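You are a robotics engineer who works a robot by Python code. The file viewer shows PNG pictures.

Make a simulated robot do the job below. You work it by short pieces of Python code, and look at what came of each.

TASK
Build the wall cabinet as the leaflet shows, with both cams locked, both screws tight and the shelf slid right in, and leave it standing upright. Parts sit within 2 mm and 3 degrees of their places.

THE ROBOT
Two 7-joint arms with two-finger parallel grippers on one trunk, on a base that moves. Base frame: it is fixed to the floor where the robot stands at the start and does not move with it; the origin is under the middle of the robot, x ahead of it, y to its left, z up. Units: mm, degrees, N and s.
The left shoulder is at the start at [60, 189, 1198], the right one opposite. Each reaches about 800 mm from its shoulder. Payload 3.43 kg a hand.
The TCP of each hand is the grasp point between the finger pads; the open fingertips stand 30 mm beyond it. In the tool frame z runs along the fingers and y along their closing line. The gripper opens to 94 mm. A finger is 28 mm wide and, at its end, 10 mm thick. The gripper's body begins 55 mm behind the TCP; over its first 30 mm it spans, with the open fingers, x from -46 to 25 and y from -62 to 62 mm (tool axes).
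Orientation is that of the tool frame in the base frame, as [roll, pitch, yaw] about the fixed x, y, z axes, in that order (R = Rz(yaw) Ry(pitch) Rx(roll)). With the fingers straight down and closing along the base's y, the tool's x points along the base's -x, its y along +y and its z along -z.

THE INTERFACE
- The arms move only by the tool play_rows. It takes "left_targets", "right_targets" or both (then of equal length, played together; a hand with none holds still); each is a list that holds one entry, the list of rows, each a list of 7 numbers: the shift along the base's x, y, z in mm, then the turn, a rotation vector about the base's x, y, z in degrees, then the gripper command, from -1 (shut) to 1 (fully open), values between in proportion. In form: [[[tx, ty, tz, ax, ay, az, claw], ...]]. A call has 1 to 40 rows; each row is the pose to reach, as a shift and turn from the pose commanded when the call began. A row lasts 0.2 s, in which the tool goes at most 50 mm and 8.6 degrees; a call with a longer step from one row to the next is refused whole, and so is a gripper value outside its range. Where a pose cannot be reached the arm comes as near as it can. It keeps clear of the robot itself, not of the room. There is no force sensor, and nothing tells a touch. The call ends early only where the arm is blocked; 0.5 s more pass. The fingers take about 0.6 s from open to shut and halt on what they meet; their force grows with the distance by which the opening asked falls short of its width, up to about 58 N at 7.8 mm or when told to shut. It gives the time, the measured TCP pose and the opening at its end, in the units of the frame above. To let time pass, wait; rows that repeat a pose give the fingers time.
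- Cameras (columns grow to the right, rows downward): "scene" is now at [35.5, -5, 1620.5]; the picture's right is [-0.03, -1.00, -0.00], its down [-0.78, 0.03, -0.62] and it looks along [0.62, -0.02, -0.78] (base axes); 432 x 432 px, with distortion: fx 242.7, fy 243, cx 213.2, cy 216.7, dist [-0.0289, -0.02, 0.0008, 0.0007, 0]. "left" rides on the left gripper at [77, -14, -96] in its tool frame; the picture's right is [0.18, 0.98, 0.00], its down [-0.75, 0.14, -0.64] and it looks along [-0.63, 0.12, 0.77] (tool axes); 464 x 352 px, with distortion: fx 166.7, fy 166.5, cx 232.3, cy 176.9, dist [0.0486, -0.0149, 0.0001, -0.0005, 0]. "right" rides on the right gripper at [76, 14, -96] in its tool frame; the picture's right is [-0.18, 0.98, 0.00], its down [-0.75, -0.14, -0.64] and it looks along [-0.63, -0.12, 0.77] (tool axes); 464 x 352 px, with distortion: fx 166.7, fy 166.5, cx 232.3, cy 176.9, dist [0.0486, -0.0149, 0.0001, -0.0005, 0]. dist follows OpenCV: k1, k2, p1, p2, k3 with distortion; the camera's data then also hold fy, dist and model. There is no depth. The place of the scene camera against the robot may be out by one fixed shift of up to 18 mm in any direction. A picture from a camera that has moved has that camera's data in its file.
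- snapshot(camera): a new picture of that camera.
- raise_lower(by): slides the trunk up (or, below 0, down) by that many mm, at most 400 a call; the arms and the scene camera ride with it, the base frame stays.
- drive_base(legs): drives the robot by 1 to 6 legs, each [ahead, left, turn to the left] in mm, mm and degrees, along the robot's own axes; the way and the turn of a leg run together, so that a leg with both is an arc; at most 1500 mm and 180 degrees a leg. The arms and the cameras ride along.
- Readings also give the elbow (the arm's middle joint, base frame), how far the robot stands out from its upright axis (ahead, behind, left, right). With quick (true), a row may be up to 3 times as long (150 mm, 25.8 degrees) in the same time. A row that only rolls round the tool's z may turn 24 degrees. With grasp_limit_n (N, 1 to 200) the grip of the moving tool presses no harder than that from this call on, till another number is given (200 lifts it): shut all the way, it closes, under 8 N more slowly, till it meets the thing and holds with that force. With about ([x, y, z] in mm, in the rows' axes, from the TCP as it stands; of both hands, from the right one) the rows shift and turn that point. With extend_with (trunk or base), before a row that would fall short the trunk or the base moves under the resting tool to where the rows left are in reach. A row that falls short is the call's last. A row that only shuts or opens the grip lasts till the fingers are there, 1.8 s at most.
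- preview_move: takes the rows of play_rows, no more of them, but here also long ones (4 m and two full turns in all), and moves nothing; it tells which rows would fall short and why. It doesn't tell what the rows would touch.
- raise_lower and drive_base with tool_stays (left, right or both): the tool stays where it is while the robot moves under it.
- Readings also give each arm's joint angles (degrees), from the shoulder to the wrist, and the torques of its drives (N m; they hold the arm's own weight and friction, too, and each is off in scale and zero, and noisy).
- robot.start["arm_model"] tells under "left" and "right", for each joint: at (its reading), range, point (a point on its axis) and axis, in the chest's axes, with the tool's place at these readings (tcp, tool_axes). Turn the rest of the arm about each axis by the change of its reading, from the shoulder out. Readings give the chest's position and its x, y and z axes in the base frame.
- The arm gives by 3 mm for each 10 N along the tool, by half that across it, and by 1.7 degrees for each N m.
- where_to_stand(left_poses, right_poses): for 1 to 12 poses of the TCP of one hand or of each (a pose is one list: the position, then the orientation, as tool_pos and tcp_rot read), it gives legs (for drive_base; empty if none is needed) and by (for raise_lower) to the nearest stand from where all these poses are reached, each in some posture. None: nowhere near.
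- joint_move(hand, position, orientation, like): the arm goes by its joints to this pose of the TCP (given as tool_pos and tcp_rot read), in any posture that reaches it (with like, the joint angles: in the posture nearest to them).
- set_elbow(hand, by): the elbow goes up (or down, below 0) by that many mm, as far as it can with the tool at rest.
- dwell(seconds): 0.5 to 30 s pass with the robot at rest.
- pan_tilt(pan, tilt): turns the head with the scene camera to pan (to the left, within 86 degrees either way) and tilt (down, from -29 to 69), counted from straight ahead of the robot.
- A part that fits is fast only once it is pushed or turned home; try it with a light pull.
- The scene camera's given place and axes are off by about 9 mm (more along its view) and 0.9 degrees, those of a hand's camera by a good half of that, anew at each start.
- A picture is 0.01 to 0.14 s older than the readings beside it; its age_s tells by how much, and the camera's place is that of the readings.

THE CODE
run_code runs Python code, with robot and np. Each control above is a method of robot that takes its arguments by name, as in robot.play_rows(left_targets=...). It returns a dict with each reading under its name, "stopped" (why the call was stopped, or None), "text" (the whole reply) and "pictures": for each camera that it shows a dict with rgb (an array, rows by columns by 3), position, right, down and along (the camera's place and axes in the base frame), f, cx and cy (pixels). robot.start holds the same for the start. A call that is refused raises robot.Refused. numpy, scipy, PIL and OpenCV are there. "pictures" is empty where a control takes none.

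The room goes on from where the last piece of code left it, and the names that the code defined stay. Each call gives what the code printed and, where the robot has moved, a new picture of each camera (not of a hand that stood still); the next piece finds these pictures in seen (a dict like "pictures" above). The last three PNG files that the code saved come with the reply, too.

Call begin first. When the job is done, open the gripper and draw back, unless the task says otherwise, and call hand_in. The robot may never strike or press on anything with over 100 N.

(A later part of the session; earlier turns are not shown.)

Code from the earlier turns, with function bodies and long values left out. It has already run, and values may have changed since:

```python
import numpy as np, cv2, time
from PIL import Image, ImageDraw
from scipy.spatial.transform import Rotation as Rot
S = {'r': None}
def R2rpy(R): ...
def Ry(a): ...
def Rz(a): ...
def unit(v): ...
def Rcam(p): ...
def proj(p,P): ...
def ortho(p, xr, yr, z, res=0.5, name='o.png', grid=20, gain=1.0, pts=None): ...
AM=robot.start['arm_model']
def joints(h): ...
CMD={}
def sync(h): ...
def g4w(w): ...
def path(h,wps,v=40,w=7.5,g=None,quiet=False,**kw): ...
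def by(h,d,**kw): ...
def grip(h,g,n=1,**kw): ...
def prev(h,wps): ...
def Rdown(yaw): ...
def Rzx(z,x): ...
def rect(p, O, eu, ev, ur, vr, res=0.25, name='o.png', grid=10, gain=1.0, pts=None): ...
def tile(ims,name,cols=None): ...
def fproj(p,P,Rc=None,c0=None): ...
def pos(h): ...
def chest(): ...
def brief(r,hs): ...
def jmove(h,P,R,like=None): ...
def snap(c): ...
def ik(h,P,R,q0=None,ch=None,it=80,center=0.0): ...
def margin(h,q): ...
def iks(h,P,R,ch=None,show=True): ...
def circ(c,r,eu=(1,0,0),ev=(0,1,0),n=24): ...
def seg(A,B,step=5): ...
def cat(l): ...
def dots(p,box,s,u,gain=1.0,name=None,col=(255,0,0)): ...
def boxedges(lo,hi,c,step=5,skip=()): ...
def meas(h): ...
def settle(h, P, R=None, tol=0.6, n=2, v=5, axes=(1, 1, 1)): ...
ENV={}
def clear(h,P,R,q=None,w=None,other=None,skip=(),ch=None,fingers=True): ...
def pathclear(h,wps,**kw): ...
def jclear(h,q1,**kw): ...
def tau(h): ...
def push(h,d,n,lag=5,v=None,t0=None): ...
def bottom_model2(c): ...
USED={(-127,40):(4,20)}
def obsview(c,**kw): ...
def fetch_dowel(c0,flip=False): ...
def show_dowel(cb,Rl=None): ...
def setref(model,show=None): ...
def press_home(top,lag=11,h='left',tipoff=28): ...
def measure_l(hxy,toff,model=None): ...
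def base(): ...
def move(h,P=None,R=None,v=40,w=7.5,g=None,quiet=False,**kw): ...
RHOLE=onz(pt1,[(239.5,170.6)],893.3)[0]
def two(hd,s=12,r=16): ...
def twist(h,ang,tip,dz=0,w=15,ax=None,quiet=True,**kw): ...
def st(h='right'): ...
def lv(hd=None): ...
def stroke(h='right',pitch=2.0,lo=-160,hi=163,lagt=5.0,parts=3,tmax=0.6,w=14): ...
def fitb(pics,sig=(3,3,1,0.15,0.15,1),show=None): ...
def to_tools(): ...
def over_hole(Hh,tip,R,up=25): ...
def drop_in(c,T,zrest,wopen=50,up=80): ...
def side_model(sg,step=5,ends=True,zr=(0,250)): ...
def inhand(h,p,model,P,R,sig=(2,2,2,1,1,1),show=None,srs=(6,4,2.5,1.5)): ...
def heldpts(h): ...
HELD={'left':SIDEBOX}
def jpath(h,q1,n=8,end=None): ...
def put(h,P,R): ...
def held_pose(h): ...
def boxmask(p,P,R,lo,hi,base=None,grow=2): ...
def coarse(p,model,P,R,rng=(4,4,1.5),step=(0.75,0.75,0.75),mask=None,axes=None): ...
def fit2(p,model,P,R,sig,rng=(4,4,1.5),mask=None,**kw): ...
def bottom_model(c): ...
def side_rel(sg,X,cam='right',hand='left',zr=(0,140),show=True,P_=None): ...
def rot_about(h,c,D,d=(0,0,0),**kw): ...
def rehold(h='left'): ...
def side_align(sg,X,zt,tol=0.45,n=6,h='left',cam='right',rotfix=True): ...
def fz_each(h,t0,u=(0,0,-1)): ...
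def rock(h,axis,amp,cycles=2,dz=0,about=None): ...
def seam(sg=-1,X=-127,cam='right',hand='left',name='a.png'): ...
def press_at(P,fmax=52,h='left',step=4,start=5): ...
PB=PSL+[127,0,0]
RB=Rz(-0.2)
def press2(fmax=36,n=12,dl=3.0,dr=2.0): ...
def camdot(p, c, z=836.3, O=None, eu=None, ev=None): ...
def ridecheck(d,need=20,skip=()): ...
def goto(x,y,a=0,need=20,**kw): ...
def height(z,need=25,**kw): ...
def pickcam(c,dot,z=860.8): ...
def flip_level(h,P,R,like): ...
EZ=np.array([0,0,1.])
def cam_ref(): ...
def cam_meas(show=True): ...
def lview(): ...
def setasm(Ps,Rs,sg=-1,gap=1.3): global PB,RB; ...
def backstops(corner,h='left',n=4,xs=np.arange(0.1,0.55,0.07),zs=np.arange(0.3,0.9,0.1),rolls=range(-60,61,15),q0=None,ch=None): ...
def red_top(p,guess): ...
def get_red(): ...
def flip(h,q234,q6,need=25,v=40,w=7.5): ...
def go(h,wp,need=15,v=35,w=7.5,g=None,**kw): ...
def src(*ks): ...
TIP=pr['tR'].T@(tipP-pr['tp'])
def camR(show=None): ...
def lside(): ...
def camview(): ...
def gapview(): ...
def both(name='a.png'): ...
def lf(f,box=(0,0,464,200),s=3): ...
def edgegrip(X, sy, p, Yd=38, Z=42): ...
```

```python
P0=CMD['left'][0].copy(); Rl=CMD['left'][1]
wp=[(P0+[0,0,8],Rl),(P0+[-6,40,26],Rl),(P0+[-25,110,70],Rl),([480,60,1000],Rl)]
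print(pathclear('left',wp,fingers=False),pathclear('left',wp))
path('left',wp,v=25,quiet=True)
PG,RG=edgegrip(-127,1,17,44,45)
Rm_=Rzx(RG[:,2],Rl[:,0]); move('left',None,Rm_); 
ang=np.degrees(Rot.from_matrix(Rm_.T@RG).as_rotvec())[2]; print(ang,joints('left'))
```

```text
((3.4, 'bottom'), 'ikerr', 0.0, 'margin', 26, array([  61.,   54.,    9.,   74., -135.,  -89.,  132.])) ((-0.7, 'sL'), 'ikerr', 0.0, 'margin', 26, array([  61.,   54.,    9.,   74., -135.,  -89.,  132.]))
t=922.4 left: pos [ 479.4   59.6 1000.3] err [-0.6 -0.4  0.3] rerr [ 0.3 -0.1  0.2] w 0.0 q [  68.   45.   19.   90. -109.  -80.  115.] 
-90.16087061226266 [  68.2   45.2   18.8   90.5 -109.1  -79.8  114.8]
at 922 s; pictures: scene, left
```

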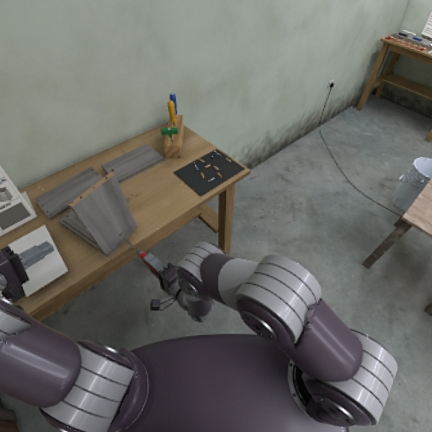

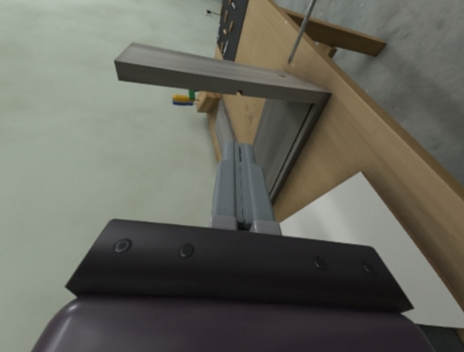

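```python
by('left',[0,0,20],quiet=True)
twist('left',270,np.array([0,0,1.]),0,w=20); brief(S['last'],['left'])
zG=RG[:,2]
wp=[(PG-zG*110+[0,0,25],RG),(PG-zG*75,RG)]
print(pathclear('left',wp+[(PG,RG)],w=40,fingers=False),prev('left',wp+[(PG,RG)]))
```

```text
t=927.0 left: pos [ 481.7   58.9 1018.5] err [ 1.7 -1.1 -1.5] rerr [ 0.  -0.1  0.1] w 0.0 q [  68.   28.   49.   68. -110.  -84. -146.] 
((5.4, 'white'), 'ikerr', 0.0, 'margin', 12, array([  46.,   45.,   56.,   59.,  -87.,  -71., -160.])) every row is in reach
at 927 s; pictures: scene, left
```

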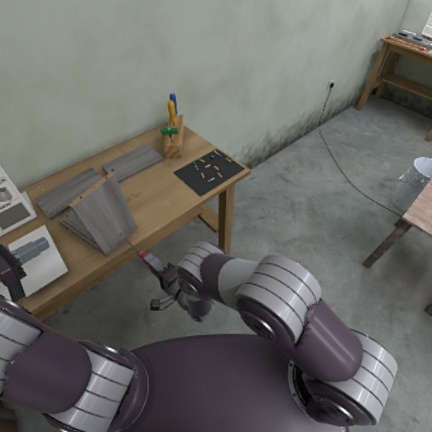

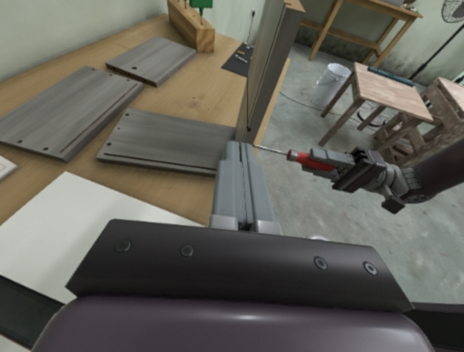

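```python
print(ENV['white'][:2])
PG,RG=edgegrip(-127,1,17,45,53); zG=RG[:,2]
path('left',[(PG-zG*110+[0,0,25],RG),(PG-zG*75,RG)],g=g4w(44),v=25)
pl=snap('left')
def asm_model(sides=(-1,),step=4):
    def m(c):
        l=[bottom_model(c)] if False else []
        Pb,Tb=cat(boxedges((-135,-75,-16),(135,75,0),c,step=step,skip=((2,0),))+[circ((X,Y,0),r,n=12) for X in (-127,127) if np.sign(X) not in sides for Y,r in ((-50,4),(-5,2.4),(40,4)) if (X,Y) not in USED]+[seg((-119,63,0),(119,63,0),6),seg((-119,67,0),(119,67,0),6)])
        l.append((Pb,Tb))
        for sg in sides:
            o=np.array([127.*sg,0,0]); P,T=side_model(sg,step,zr=(1,250))(c-o); l.append((P+o,T))
        P,T=cat(l); keep=np.ones(len(P),bool)
        boxes=[((127*sg-8,-75,0),(127*sg+8,75,250)) for sg in sides]+[((-135,-75,-16),(135,75,0))]+S.get('occl',[])
        for lo,hi in boxes:
            lo=np.array(lo)+0.3;hi=np.array(hi)-0.3; d=P-c; 
            with np.errstate(divide='ignore',invalid='ignore'):
                t1=(lo-c)/d;t2=(hi-c)/d
            tn=np.minimum(t1,t2).max(1); tf=np.maximum(t1,t2).min(1); keep&=~((tn<tf)&(tn<0.999)&(tf>0))
        return P[keep],T[keep]
    return m
def fitasm(p,sides=(-1,),sig=(3,3,1.0,0.15,0.15,1.5),rng=(4.5,4.5,1.5),show='a.png',P=None,R=None,s=2):
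    P2,R2,i2=fit2(p,asm_model(sides),PB if P is None else P,RB if R is None else R,sig,rng)
    print('asm',P2.round(1),R2rpy(R2).round(2),i2['inl'],'/',i2['n'],i2['med'],i2['sd'][:3])
    if show:
        M=asm_model(sides)(R2.T@(p['position']-P2))[0]@R2.T+P2; M=M[(M-p['position'])@Rcam(p)[:,2]>10]
        dots(p,(0,0,464,260) if p['h']!='scene' else (0,0,432,432),s,fproj(p,M),1.3,show)
    return P2,R2
P2,R2=fitasm(pl,s=3); print('TCP in cab',R2.T@(pl['tp']+pl['tR'][:,2]*75-P2))
```

```text
(array([495.,  53., 820.]), array([757., 487., 856.]))
t=928.7 left: pos [473.  -28.5 911.4] err [-0.6  0.4 -0. ] rerr [-0.1 -0.1 -0.1] w 44.1 q [  57.   39.   57.   64.  -98.  -75. -160.] 
asm [ 627.8 -106.   834.6] [ 0.16 -0.19 16.09] 261 / 268 0.12 [0.12 0.15 0.18]
TCP in cab [-128.12   45.22   54.45]
at 929 s; pictures: scene, left, a.png
```

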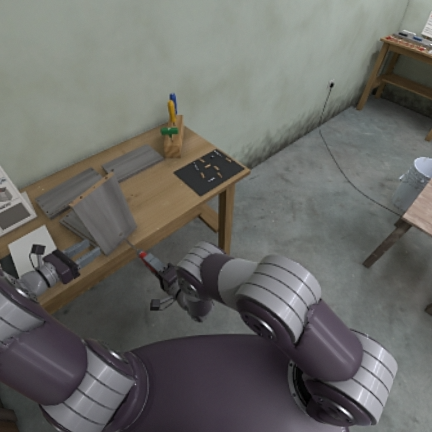

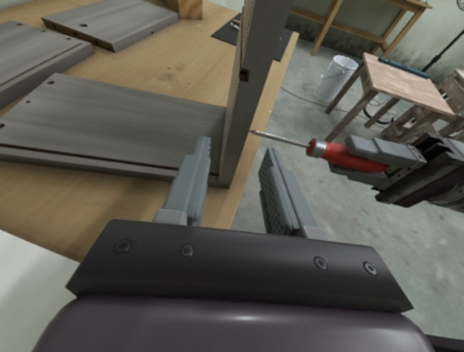

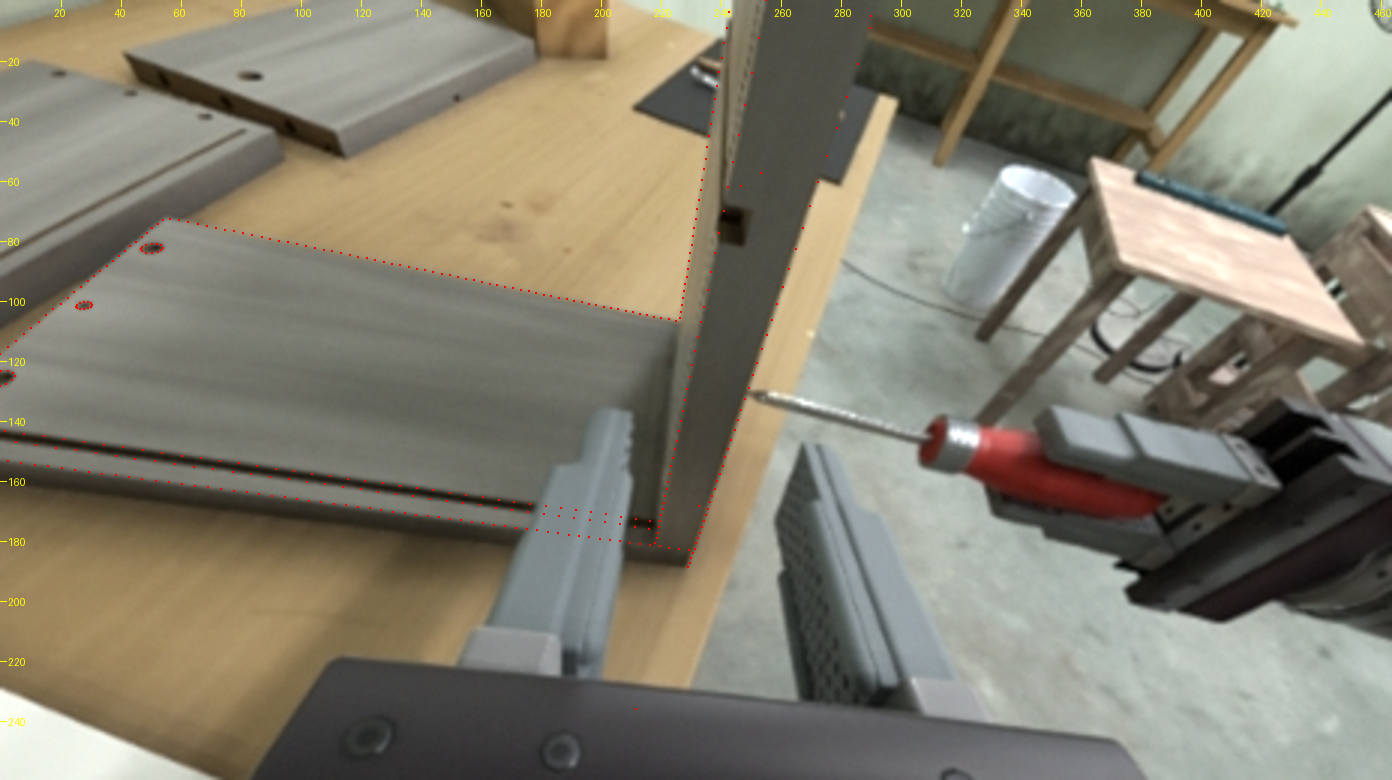

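```python
RB=Rz(16.0); PB=np.array([627.7,-106.2,836.5]); setasm(PB+RB@[-127,0,0],RB)
by('right',-unit(CMD['right'][1]@TIP)*12,v=8,quiet=True)
move('left',PG+RB@[1,0,0],RG,v=12,quiet=True); print(settle('left',PG+RB@[0.3,0,0]))
grip('left',-1,grasp_limit_n=200)
c0=PB+RB@[-127,0,0]; rot_about('left',c0,Rz(-9),w=1.5,v=5)
pr=snap('right'); 
P2,R2,i2=fit2(pr,side_model(-1,3,zr=(-1,250)),c0,Rz(7.3),(3,3,1.5,0.2,0.2,2),(4.5,4.5,1.5)); print(P2,R2rpy(R2),i2)
M=side_model(-1,3)(R2.T@(pr['position']-P2))[0]; dots(pr,(150,0,464,200),3,fproj(pr,M@R2.T+P2),1.3,'a.png')
```

```text
PB [ 627.7 -106.2  836.5] 15.999999999999995
[ 0.11  0.51 -0.61]
t=933.5 left: pos [493.2 -97.6 889.1] err [-0.2  0.8 -0.7] rerr [-0.   0.1  0.2] w 20.1 q [  46.   44.   56.   60.  -87.  -71. -160.] 
t=935.2 left: pos [500.2 -97.3 889.9] err [ 0.  -0.3  0.1] rerr [-0.1  0.1  0.1] w 20.2 q [  47.   50.   50.   54.  -98.  -75. -154.] 
[ 501.96 -141.24  834.38] [-0.01 -0.02  7.17] {'n': 158, 'inl': 145, 'med': 0.1, 'sd': array([0.54, 0.14, 0.14, 0.06, 0.14, 0.24])}
at 935 s; pictures: scene, right, left, a.png
```

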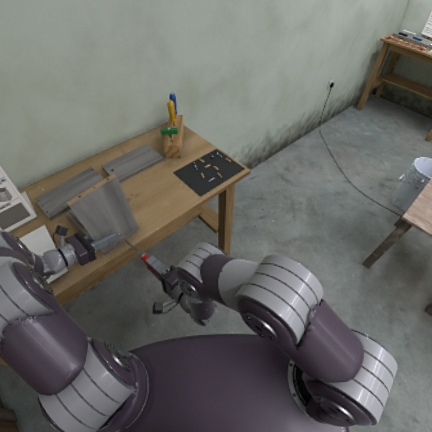

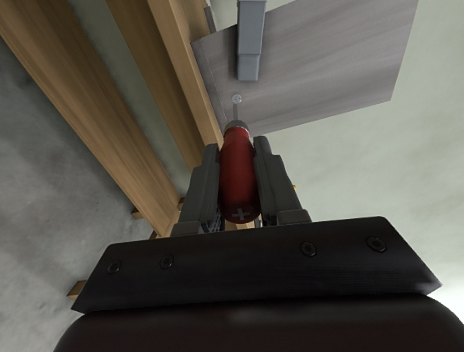

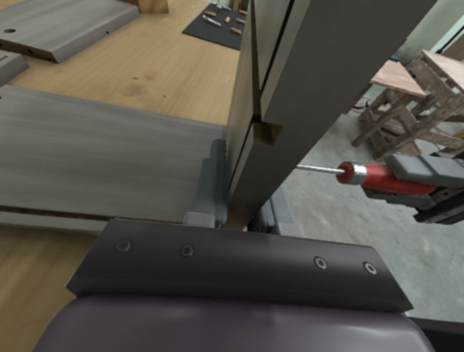

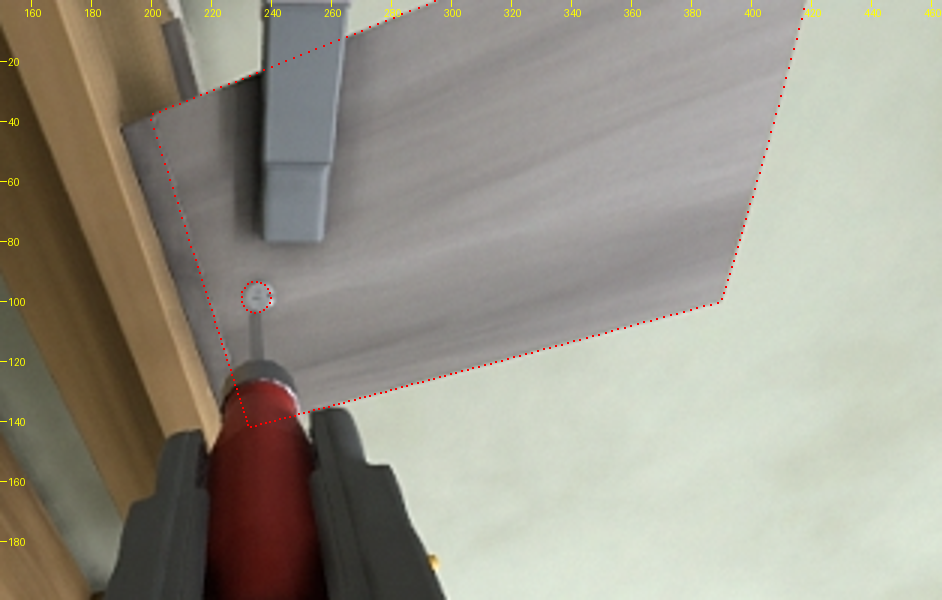

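```python
setasm(P2,R2); CF=P2+R2@[-8.3,-5,24]+[0,0,1]
twist('right',60-joints('right')[6],TIP,0,w=15)
c,T,pr=camR(); d=c-T; by('right',d-RB[:,0]*9,v=5,quiet=True)
def rv(name='a.png'):
    c,T,pr=camR(); v=proj(pr,c)[0]
    tile([dots(pr,(v[0]-16,v[1]-16,v[0]+16,v[1]+16),14,proj(pr,[T,c]),1.3),rect(pr,c,-RB[:,1],EZ,(-14,14),(-14,14),0.0625,None,0,1.3)],name); return c,T,pr
c,T,pr=rv()
```

```text
PB [ 627.97 -125.4   836.5 ] 7.165565085088493
cam-CF [-0.    0.17  1.16] 6.91 cam-tip [26.45 -2.06  1.33] dot 98.0
cam-CF [ 0.   -1.49 -0.06] 6.93 cam-tip [ 7.65  0.75 -0.94] dot 152.0
at 938 s; pictures: scene, right, a.png
```

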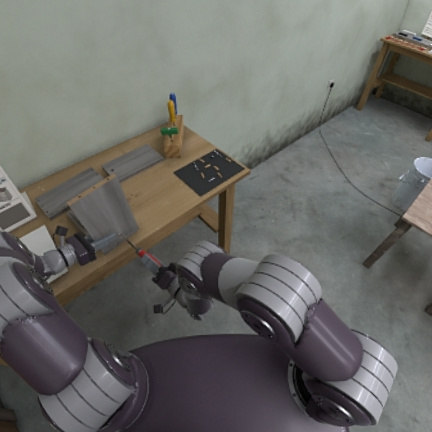

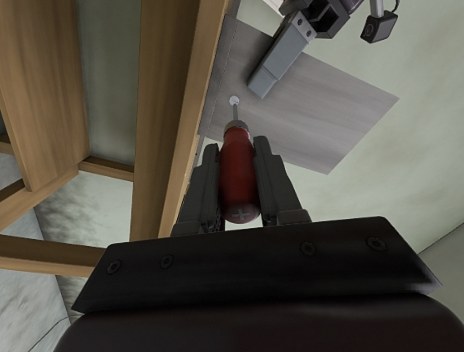

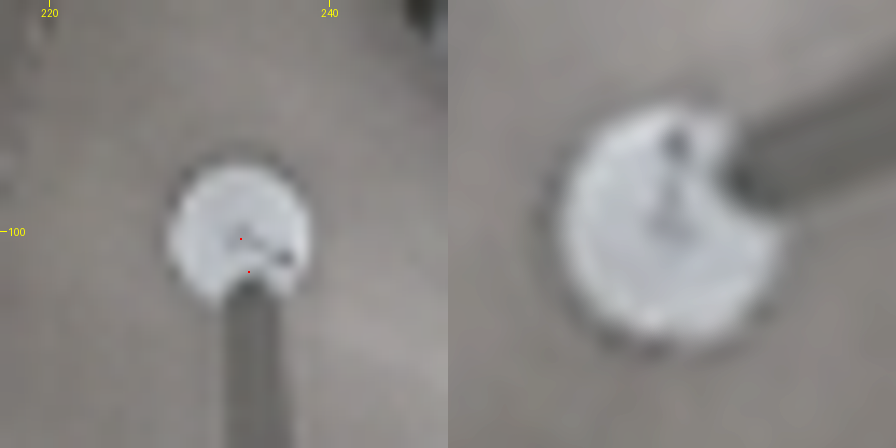

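```python
by('right',RB@[4.5,0.4,-0.6],v=2,quiet=True); c,T,pr=rv('b.png')
d=RB.T@(c-T); by('right',RB@[1.5,0.5*d[1],0.5*d[2]],v=1,quiet=True)
t0=tau('right'); push('right',RB@[1.5,0,0],7,lag=3.2,t0=t0); st()
def axlag():
    P,R=meas('right'); return ((CMD['right'][0]+CMD['right'][1]@TIP)-(P+R@TIP))@R[:,2]
for k in range(14):
    twist('right',6,TIP,0,w=4); st()
    if abs(tau('right')[6])>0.3: break
    if axlag()<3: by('right',RB@[1.0,0,0],quiet=True)
c,T,pr=rv()
```

```text
cam-CF [-0.    0.06  0.97] 6.94 cam-tip [3.87 0.43 0.71] dot 100.0
cmd 1.5 went 1.7 lag 0.2 pos [ 336.6 -169.6  860.3] F [ 0. -1.  1.] w 26.6
cmd 3.0 went 2.8 lag 0.6 pos [ 337.8 -170.   859.9] F [-0.  0.  1.] w 26.6
cmd 4.5 went 4.5 lag 0.4 pos [ 339.5 -170.2  860.1] F [-0. -2.  3.] w 26.6
cmd 6.0 went 5.4 lag 1.0 pos [ 340.4 -170.   860.7] F [2. 0. 0.] w 26.6
cmd 7.5 went 6.3 lag 1.6 pos [ 341.4 -170.5  860.4] F [ 2. -2.  5.] w 26.6
cmd 9.0 went 6.3 lag 3.2 pos [ 341.2 -169.7  859.6] F [ 3. -2.  5.] w 26.6
cmd 10.5 went 8.8 lag 2.2 pos [ 343.8 -169.9  859.8] F [ 9. -1.  0.] w 26.6
tip [ 500.5 -146.7  859.9] lag [2.1 0.7 0.7] j7 60.2 tau7 0.09 w 26.6 rerr -0.2
tip [ 500.8 -147.1  859.1] lag [1.8 1.  1.5] j7 66.0 tau7 0.09 w 26.6 rerr -0.1
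tip [ 502.  -145.7  860.1] lag [ 1.6 -0.2  0.6] j7 72.1 tau7 0.03 w 26.6 rerr -0.2
tip [ 502.5 -145.6  859.7] lag [ 2.1 -0.2  1. ] j7 77.6 tau7 0.11 w 26.6 rerr 0.4
tip [ 501.9 -145.3  860. ] lag [ 3.7 -0.4  0.6] j7 83.5 tau7 0.47 w 26.6 rerr 0.4
cam-CF [-0.    2.41  0.63] 6.33 cam-tip [-7.72  1.44 -0.01] dot 102.0
at 949 s; pictures: scene, right, left, b.png, a.png
```

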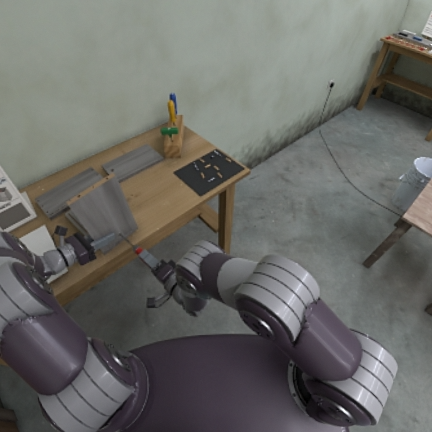

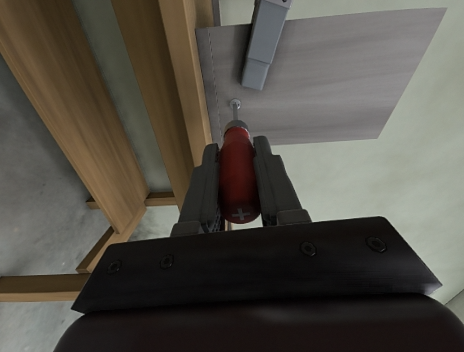

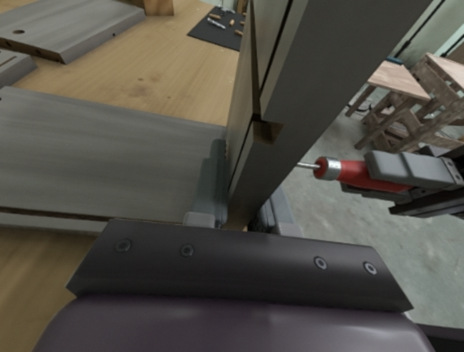

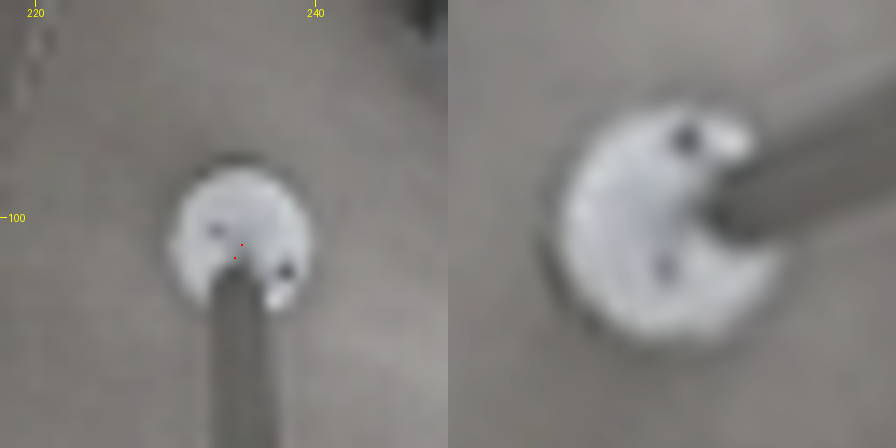

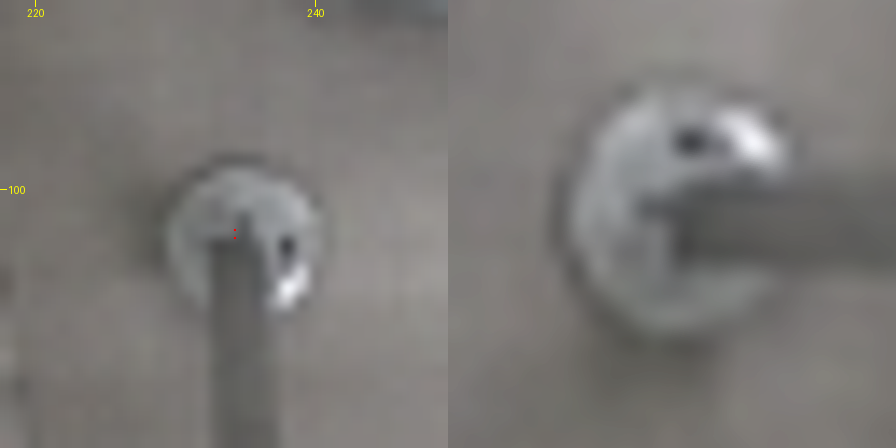

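```python
push('right',RB@[2,0,0],6,lag=6.5,t0=t0); ims=[camview()[0]]
for k in range(8):
    twist('right',2,TIP,0,w=2); st(); ims.append(camview()[0])
    if abs(tau('right')[6])>0.9: break
tile(ims,'a.png',5)
```

```text
cmd 2.0 went 0.8 lag 4.8 pos [ 346.1 -169.9  859.6] F [ 9. -2.  3.] w 26.6
cmd 4.0 went 2.6 lag 5.1 pos [ 347.8 -169.7  859.9] F [14. -2. -1.] w 26.6
cmd 6.0 went 3.0 lag 6.7 pos [ 348.2 -169.   858.8] F [11. -2.  6.] w 26.6
tip [ 504.6 -144.8  860.1] lag [ 6.9 -0.1  0.6] j7 85.2 tau7 0.53 w 26.6 rerr 0.8
tip [ 504.5 -145.6  859.3] lag [7.  0.7 1.3] j7 86.9 tau7 0.81 w 26.6 rerr 1.1
tip [ 504.9 -145.8  859.4] lag [6.6 0.9 1.2] j7 89.0 tau7 0.75 w 26.7 rerr 1.0
!! stopped in row 1 (right hand): the arm was blocked; the commanded pose is now the measured one []
t=955.5 right: pos [ 347.8 -168.7  858.8] err [0. 0. 0.] rerr [0. 0. 0.] w 26.7 q [-48.  62.  48.  66.   1. -86.  89.] 
Traceback (most recent call last):
  File "code189", line 3, in <module>
    twist('right',2,TIP,0,w=2); st(); ims.append(camview()[0])
    ~~~~~^^^^^^^^^^^^^^^^^^^^^
  File "code99", line 6, in twist
    return play({h:rows},quiet,**kw)
RuntimeError: move did not complete
at 956 s; pictures: scene, right, left
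```

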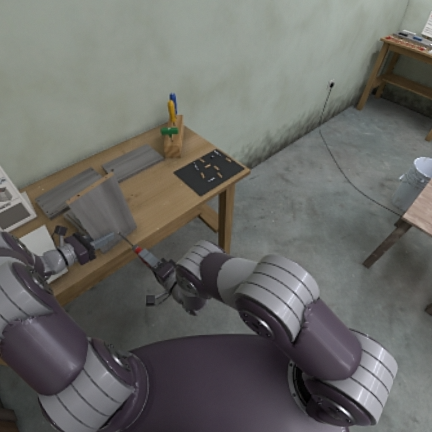

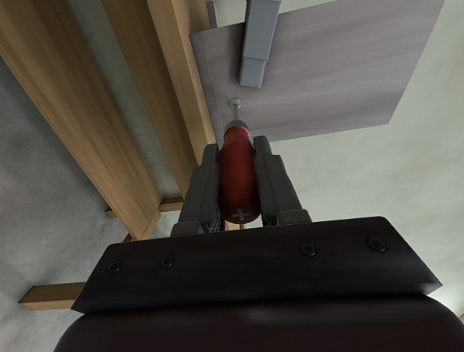

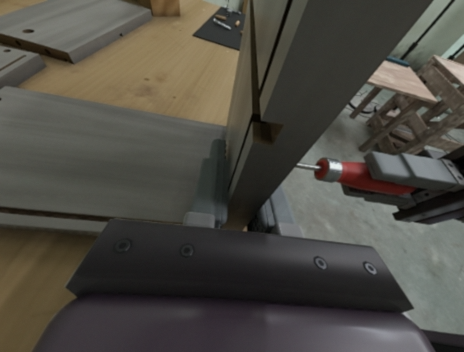

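```python
tile(ims,'b.png',5)
by('right',RB@[-20,0,0],v=4,quiet=True); twist('right',60-joints('right')[6],TIP,0,w=15)
pr=snap('right')
P2,R2,i2=fit2(pr,side_model(-1,3,zr=(-1,250)),PB+RB@[-127,0,0],RB,(3,3,1.5,0.2,0.2,2),(4.5,4.5,1.5)); print(P2,R2rpy(R2),i2)
setasm(P2,R2); CF=P2+R2@[-8.3,-5,24]; c,T,pr=rv()
rect(pr,CF,-RB[:,1],EZ,(-90,80),(-45,40),0.2,'c.png',0,1.3)
```

```text
[ 509.85 -139.26  835.41] [-0.09  0.21  8.83] {'n': 228, 'inl': 188, 'med': 0.15, 'sd': array([0.57, 0.14, 0.11, 0.05, 0.14, 0.23])}
PB [ 635.35 -119.76  836.5 ] 8.8315672620266
cam-CF [-0.   -0.54  0.7 ] 6.94 cam-tip [17.  -0.6  0. ] dot 148.0
at 959 s; pictures: scene, right, b.png, a.png, c.png
```

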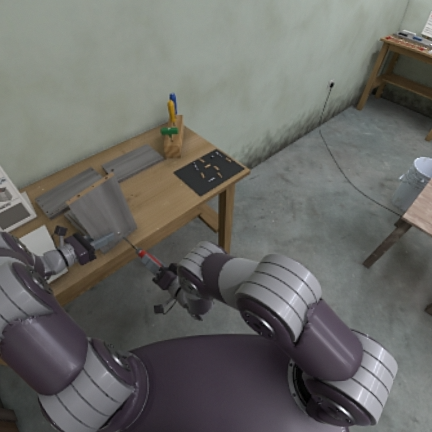

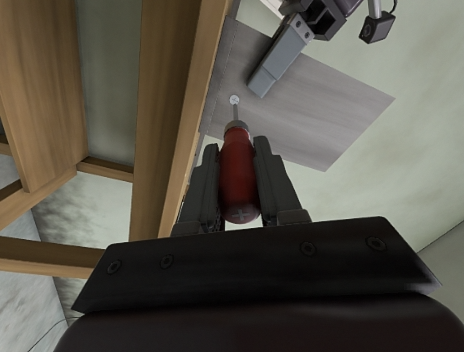

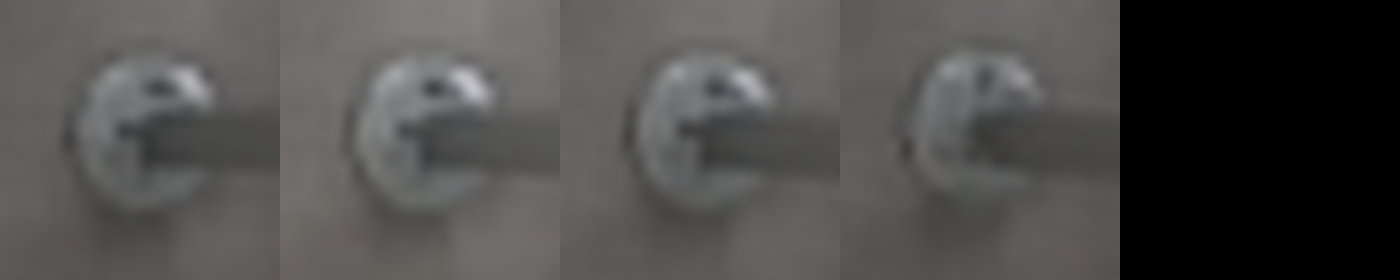

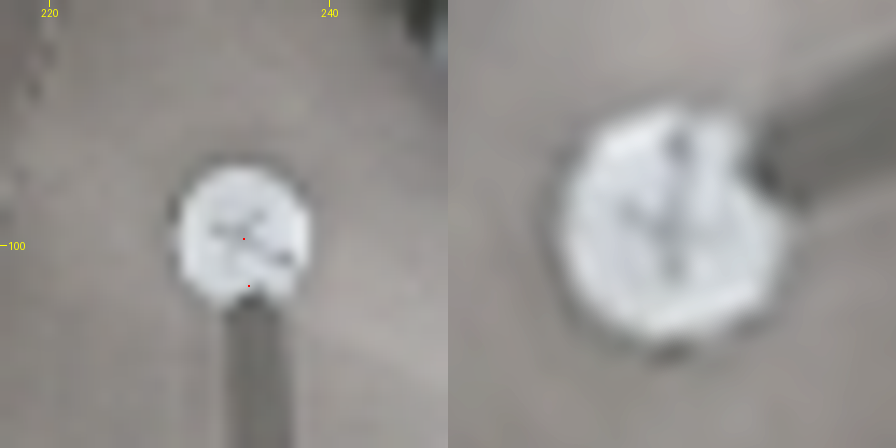

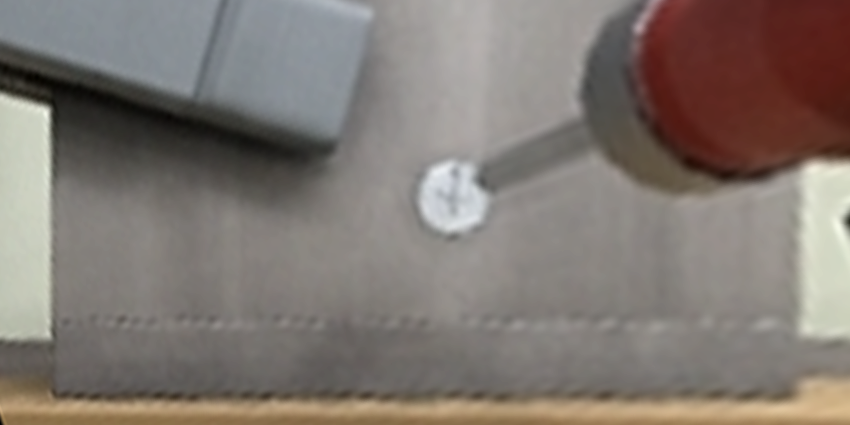

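```python
import linecache
ks=[k for k in linecache.cache if k.startswith('code')]
print(len(ks),ks[:3],ks[-3:])
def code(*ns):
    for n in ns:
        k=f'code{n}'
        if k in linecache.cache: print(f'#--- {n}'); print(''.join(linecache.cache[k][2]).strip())
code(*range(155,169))
```

```text
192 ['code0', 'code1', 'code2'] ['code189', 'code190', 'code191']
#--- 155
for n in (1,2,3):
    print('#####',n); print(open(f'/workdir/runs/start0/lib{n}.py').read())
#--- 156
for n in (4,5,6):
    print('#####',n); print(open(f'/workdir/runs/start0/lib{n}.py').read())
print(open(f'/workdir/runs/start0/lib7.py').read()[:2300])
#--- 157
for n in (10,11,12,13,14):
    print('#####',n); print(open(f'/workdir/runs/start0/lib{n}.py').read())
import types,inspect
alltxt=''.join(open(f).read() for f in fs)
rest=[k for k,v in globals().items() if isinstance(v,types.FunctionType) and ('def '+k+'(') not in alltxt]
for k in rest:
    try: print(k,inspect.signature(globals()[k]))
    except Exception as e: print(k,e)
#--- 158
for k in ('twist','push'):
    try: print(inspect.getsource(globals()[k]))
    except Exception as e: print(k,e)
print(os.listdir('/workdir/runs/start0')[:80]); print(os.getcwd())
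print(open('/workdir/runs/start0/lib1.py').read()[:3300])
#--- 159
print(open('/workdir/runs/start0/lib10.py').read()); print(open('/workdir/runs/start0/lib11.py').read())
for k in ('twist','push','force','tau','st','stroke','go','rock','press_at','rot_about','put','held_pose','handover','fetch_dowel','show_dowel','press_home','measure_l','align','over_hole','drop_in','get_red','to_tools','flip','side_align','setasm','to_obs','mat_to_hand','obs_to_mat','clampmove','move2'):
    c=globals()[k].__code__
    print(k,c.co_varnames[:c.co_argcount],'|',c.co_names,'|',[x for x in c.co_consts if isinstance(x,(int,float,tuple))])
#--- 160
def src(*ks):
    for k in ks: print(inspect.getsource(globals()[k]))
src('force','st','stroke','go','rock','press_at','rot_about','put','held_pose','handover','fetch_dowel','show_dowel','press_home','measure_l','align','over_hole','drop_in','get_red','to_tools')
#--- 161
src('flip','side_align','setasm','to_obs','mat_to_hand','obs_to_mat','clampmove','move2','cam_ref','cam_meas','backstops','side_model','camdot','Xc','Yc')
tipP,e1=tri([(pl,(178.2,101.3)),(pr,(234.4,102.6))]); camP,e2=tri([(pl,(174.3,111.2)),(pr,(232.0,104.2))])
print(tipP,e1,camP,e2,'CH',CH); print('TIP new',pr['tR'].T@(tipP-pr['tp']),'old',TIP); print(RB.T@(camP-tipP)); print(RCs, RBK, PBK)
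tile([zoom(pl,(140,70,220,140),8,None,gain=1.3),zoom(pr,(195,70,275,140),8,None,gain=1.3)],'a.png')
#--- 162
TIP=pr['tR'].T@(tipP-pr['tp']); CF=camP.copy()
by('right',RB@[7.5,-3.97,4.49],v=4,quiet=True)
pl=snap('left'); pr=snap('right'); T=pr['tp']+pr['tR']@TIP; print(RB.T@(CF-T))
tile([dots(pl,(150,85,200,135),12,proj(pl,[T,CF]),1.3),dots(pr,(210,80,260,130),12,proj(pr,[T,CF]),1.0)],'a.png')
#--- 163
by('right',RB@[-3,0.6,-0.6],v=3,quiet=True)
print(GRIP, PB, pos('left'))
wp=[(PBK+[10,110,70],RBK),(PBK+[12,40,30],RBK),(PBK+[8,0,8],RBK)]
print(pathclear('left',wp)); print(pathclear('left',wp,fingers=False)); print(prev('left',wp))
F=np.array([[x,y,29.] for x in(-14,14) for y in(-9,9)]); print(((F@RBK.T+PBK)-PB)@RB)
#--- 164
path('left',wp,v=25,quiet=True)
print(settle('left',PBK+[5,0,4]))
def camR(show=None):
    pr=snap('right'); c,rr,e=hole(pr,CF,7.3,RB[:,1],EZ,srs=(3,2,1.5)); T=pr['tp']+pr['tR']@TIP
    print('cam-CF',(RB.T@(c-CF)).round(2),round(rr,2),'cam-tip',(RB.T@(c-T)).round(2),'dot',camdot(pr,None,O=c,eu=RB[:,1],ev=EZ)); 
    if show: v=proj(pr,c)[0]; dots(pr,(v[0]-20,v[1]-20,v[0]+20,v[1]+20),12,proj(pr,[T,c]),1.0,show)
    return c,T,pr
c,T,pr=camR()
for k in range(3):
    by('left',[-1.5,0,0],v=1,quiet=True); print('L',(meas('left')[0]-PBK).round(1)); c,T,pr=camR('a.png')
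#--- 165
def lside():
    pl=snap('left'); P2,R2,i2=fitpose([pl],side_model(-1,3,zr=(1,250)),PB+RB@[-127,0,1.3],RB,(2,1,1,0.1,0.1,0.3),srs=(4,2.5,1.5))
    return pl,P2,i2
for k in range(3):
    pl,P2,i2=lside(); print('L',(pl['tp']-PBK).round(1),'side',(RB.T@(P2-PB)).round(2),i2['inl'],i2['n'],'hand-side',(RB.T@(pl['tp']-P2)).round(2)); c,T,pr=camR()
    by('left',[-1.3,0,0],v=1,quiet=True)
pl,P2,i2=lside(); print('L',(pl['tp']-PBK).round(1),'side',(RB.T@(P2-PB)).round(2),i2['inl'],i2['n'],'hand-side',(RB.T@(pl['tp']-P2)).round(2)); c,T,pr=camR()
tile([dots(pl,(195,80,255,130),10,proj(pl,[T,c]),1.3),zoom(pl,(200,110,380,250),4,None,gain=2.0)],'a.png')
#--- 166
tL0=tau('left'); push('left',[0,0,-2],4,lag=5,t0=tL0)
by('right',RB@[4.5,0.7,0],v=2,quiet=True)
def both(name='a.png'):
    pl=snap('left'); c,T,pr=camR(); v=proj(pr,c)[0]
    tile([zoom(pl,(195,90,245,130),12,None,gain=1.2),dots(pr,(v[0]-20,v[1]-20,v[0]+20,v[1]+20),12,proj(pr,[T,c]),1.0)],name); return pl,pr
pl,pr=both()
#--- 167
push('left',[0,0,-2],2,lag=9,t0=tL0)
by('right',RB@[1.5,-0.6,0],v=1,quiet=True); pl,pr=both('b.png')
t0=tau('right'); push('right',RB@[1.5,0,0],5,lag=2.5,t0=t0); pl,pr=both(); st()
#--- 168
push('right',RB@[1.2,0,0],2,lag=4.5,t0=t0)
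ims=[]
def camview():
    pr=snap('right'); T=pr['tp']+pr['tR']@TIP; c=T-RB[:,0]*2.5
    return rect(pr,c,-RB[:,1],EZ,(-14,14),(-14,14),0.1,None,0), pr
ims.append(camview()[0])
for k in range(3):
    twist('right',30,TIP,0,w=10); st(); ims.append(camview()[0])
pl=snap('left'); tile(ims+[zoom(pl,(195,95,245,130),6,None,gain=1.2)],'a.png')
at 959 s; pictures: none, as the robot has not moved
```

```python
sync('left'); grip('left',g4w(44),3,quiet=True); zG=CMD['left'][1][:,2]
by('left',-zG*80,v=12,quiet=True); by('left',[-10,50,110],v=25,quiet=True)
pl=snap('left'); P2,R2=fitasm(pl); setasm(P2+R2@[-127,0,0],R2)
Rl=Rz(-40)@Ry(-65)@Rdown(0); Pl=chest()[0]+Rz(-40)@[450,-200,-120]; print(Pl)
twist('right',-joints('right')[6],TIP,0,w=15)
go('right',[(CMD['right'][0]+[-50,-100,20],None),(Pl,Rl)])
```

```text
asm [ 637.1 -120.   833.4] [ 0.02 -0.1   9.13] 337 / 353 0.12 [0.11 0.17 0.17]
PB [ 637.08 -119.98  836.5 ] 9.127047985739297
[ 110.38 -507.59 1022.3 ]
(28.9, 'sL') margin 17 [  5.   5.  45. 128.  -4. -63.   0.] 
t=967.9 right: pos [ 109.4 -506.8 1023.8] err [-0.9  0.8  1.5] rerr [0.1 0.  0.6] w 26.7 q [  5.   3.  46. 128.  -5. -61.   0.]
at 968 s; pictures: scene, right, left, a.png
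```

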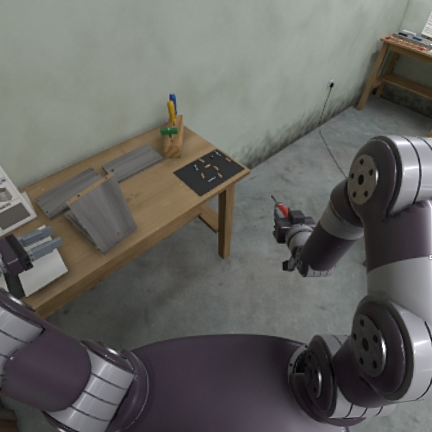

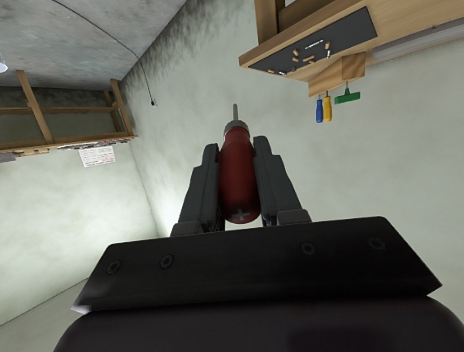

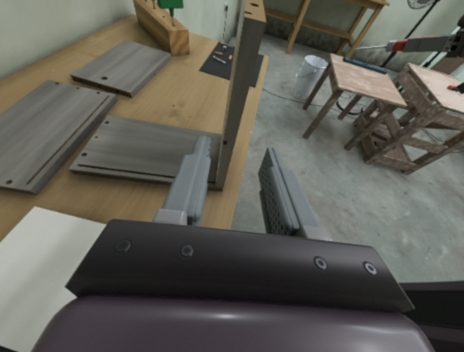

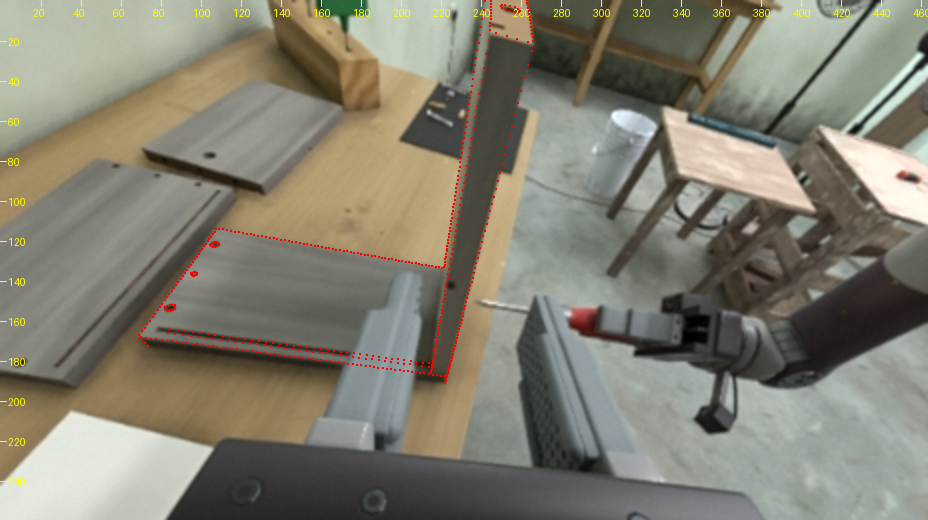

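```python
flip('right',[10,20,115],35)
by('left',[-40,60,60],quiet=True)
twist('left',-150,np.array([0,0,1.]),0,w=20); brief(S['last'],['left'])
q=ik('left',np.array([330,130,1080.]),Rdown(20),[60,10,20,120,0,35,0])[0]; print(q,jclear('left',q))
```

```text
(266.9, 'table') every row is in reach
t=971.4 right: pos [  51.3 -470.8 1012.9] err [ 0.4 -0.4  0.2] rerr [0.3 0.3 0. ] w 26.7 q [  5.  13.  17. 117.   0.  33.   0.] 
t=974.6 left: pos [ 443.2   89.1 1083.5] err [ 1.4 -1.3  0.4] rerr [-0.5  0.2  0.2] w 44.1 q [  74.   30.   31.   81. -120.  -92.    3.] 
[ 56.62  -0.31  13.86 122.33  -0.07  44.01   2.63] (127.2, 'sL')
at 975 s; pictures: scene, right, left
```

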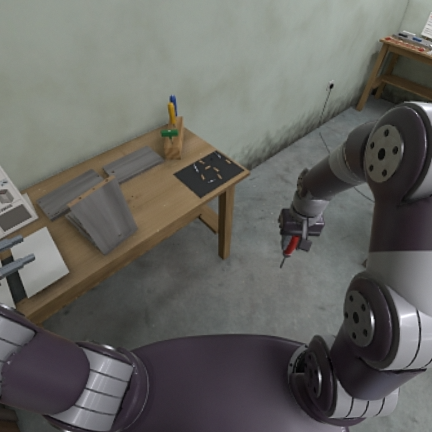

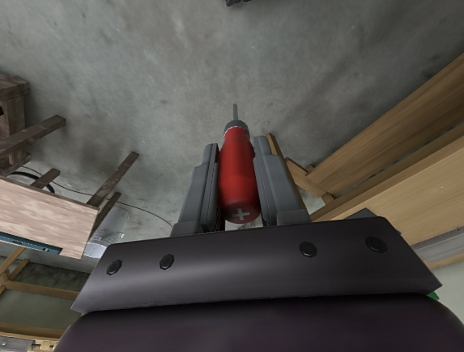

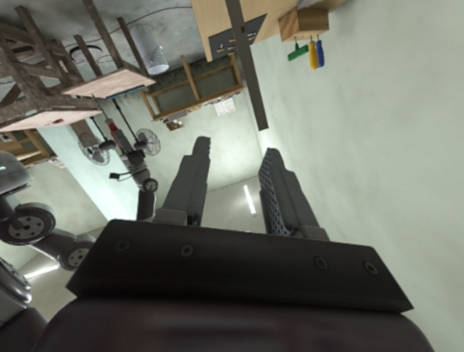

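```python
jmove('left',[330,110,1050.],Rdown(20),q)
height(1400); b=base(); goto(b[0],b[1],0)
move('left',chest()[0]+[380,330,-110],Rdown(20),quiet=True); move('right',chest()[0]+[380,-150,-160],Rdown(0),quiet=True)
goto(260,-400)
print(TIP)
c,T=over_hole(RHOLE,TIP,Rdown(-41))
```

```text
t=977.8 left: pos [ 330.4  111.4 1049.8] err [ 0.4  1.4 -0.2] rerr [-0.2  0.2  0.1] w 44.1 q [ 53.   0.  20. 123.   0.  37.   6.] 
chest [-105.  -66. 1397.] None [] L [ 331.  111. 1292.] R [  51. -470. 1257.]
base [-104.8  -63.5    0.5] None [] L [ 116.  351. 1292.] R [ 273. -274. 1255.]
base [ 250.5 -400.4    0.5] None [] L [ 634.  -75. 1289.] R [ 633. -554. 1237.]
[  2.18  -0.01 158.44]
hole [ 840.59 -622.58  893.3 ] 4.845689716770054 0.20344126726708467 tip [ 840.36 -624.63  916.62]
at 994 s; pictures: scene, right, left, a.png
```

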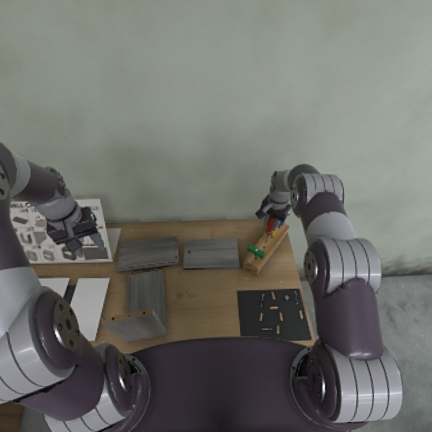

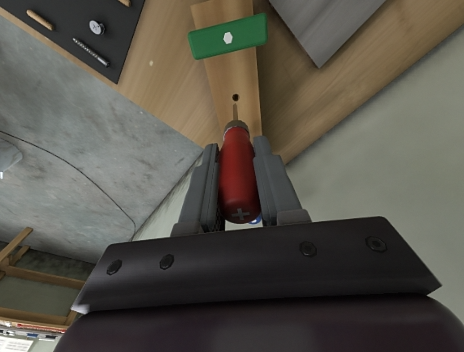

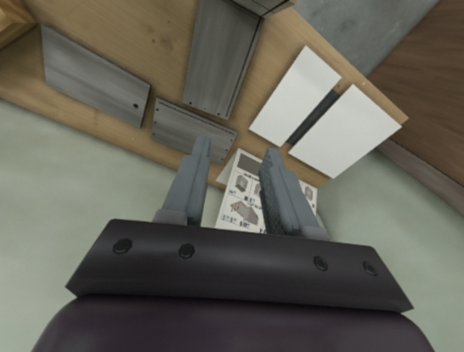

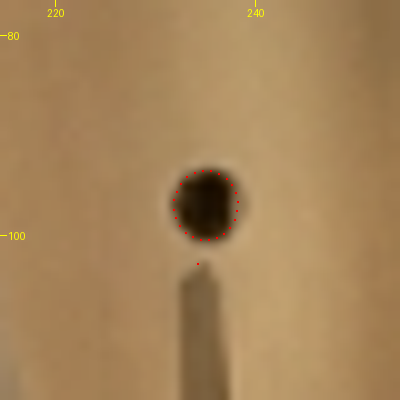

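```python
TIP=TIP+[0,0.9,0]; T=T+Rdown(-41)@[0,0.9,0]
drop_in(c,T,984,up=110); HELD.pop('right',None)
pl=snap('left'); ps=snap('scene'); ortho(pl,(440,1070),(-560,500),836.5,0.8,'a.png',50,1.2)
```

```text
F [-0.63 -0.19  0.7 ] lag [ 0.2  -0.39  1.24]
cmd 2.5 went 2.3 lag -1.5 pos [ 841.5 -623.9  988. ] F [-2.  1.  2.] w 26.6
cmd 5.0 went 4.5 lag -1.2 pos [ 842.6 -624.8  985.8] F [-4.  0.  3.] w 26.6
cmd 7.5 went 6.1 lag -0.3 pos [ 841.1 -623.8  984.2] F [ 0.  2. -3.] w 26.6
cmd 10.0 went 6.2 lag 2.1 pos [ 841.3 -623.4  984.1] F [-2.  2. -5.] w 26.6
t=1003.3 right: pos [ 841.8 -622.7 1094.3] err [-0.9  0.8  0.2] rerr [-0.3  0.1  0.1] w 49.5 q [ 4. 66. 12. 55. -0. 47. 38.]
at 1003 s; pictures: scene, right, a.png
```

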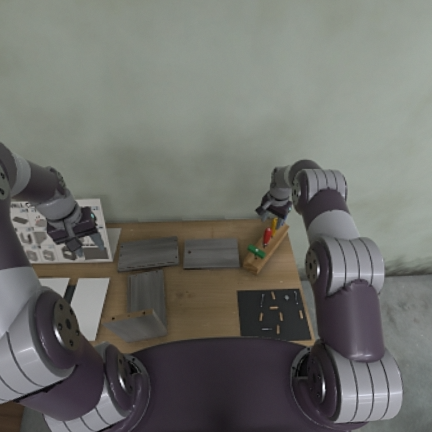

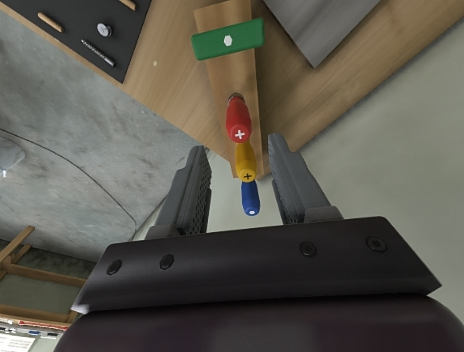

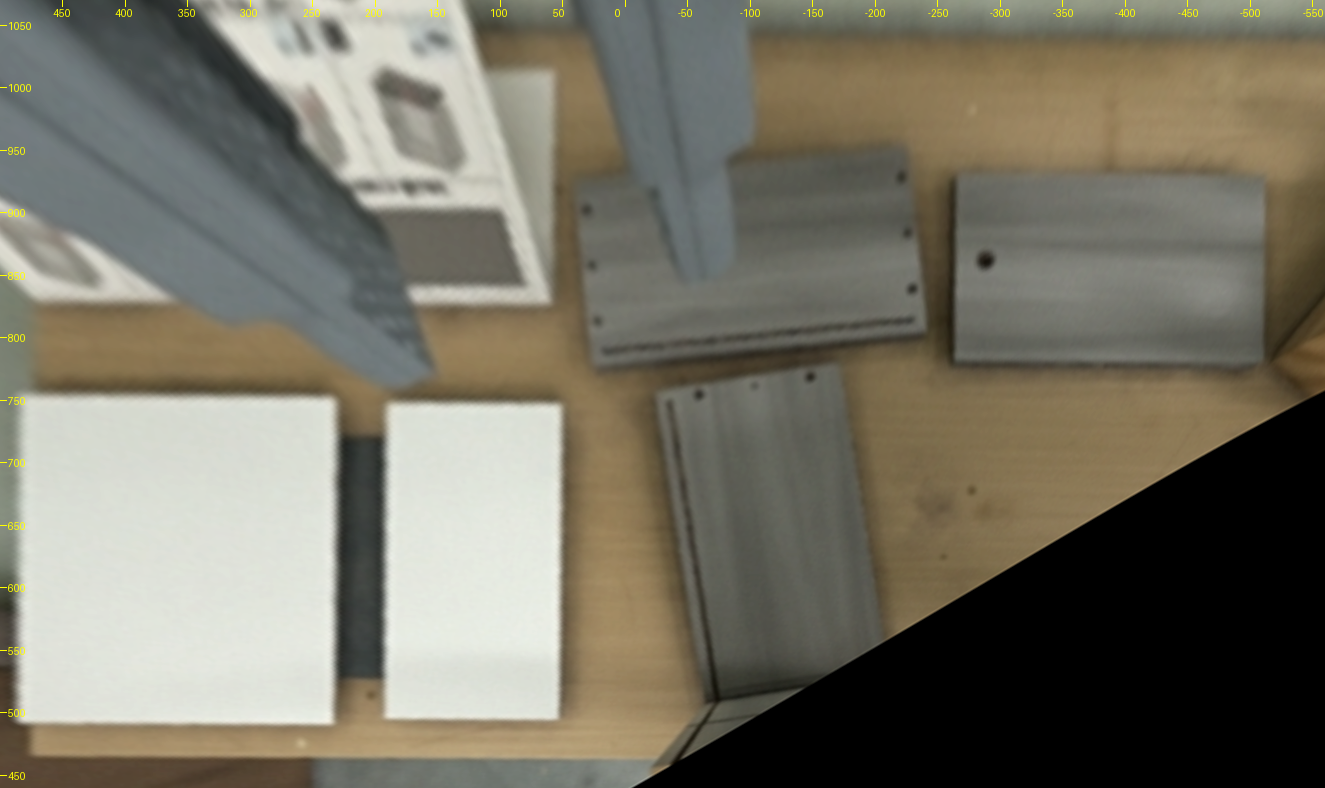

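```python
move('right',[640,-600,1230],Rdown(0),quiet=True)
goto(165,-320); height(1290)
def topgrip(sg,flip=0,d=40): 
    return PB+RB@[127*sg,0,250-d],Rdown(R2rpy(RB)[2]-90+flip)
PG,RG=topgrip(-1)
go('left',[(PG+[0,0,110],RG)],g=g4w(50))
pl=snap('left'); P2,R2=fitasm(pl); print('TCP in cab',R2.T@(pl['tp']-P2))
PB1=np.array([612,-135,836.5]); a0=R2rpy(RB)[2]
def asmway(P0,a0,P1,a1,t,M,lift,n=18):
    w=[]
    for f in np.linspace(0,1,n+1):
        R=Rz(a0+(a1-a0)*f); P=P0+(P1-P0)*f+[0,0,lift]; w.append((P+R@t,R@M))
    return w
w=asmway(PB,a0,PB1,180,RB.T@(PG-PB),RB.T@RG,30); q=joints('left')
for P,R in w[::3]: q,a,b=ik('left',P,R,q); print(P.round(),q.round(),round(a,1))
```

```text
base [ 166.9 -320.5    0.3] None [] L [ 548.    3. 1287.] R [ 553. -521. 1230.]
chest [ 168. -322. 1291.] None [] L [ 548.    4. 1181.] R [ 554. -521. 1123.]
(41.5, 'sL') margin 14 [ -2.   4.  23. 121.  -0.  31. -79.] 
t=1012.9 left: pos [ 512.8 -140.3 1154.8] err [ 1.1 -0.2 -1.7] rerr [ 0.2  0.1 -0. ] w 50.1 q [ -2.   4.  24. 121.  -0.  31. -79.] 
asm [ 637.2 -119.5  836. ] [-0.12  0.02  9.11] 395 / 424 0.14 [0.11 0.07 0.25]
TCP in cab [-126.77   -0.82  319.31]
[ 512. -140. 1076.] [ -2.  14.  32. 118.  -0.  16. -79.] 0.0
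[ 532. -200. 1076.] [-13.  17.  30. 113.  -0.  20. -40.] 0.0
[ 577. -241. 1076.] [-17.  25.  26. 102.  -0.  27.  -6.] 0.0
[ 635. -254. 1076.] [-17.  35.  21.  90.  -0.  35.  21.] 0.0
[ 690. -236. 1076.] [-13.  44.  16.  78.  -0.  43.  46.] 0.0
[ 728. -193. 1076.] [-7. 50. 12. 69. -0. 48. 69.] 0.0
[ 739. -135. 1076.] [-0. 52. 12. 67. -0. 50. 90.] 0.0
at 1013 s; pictures: scene, right, left, a.png
```

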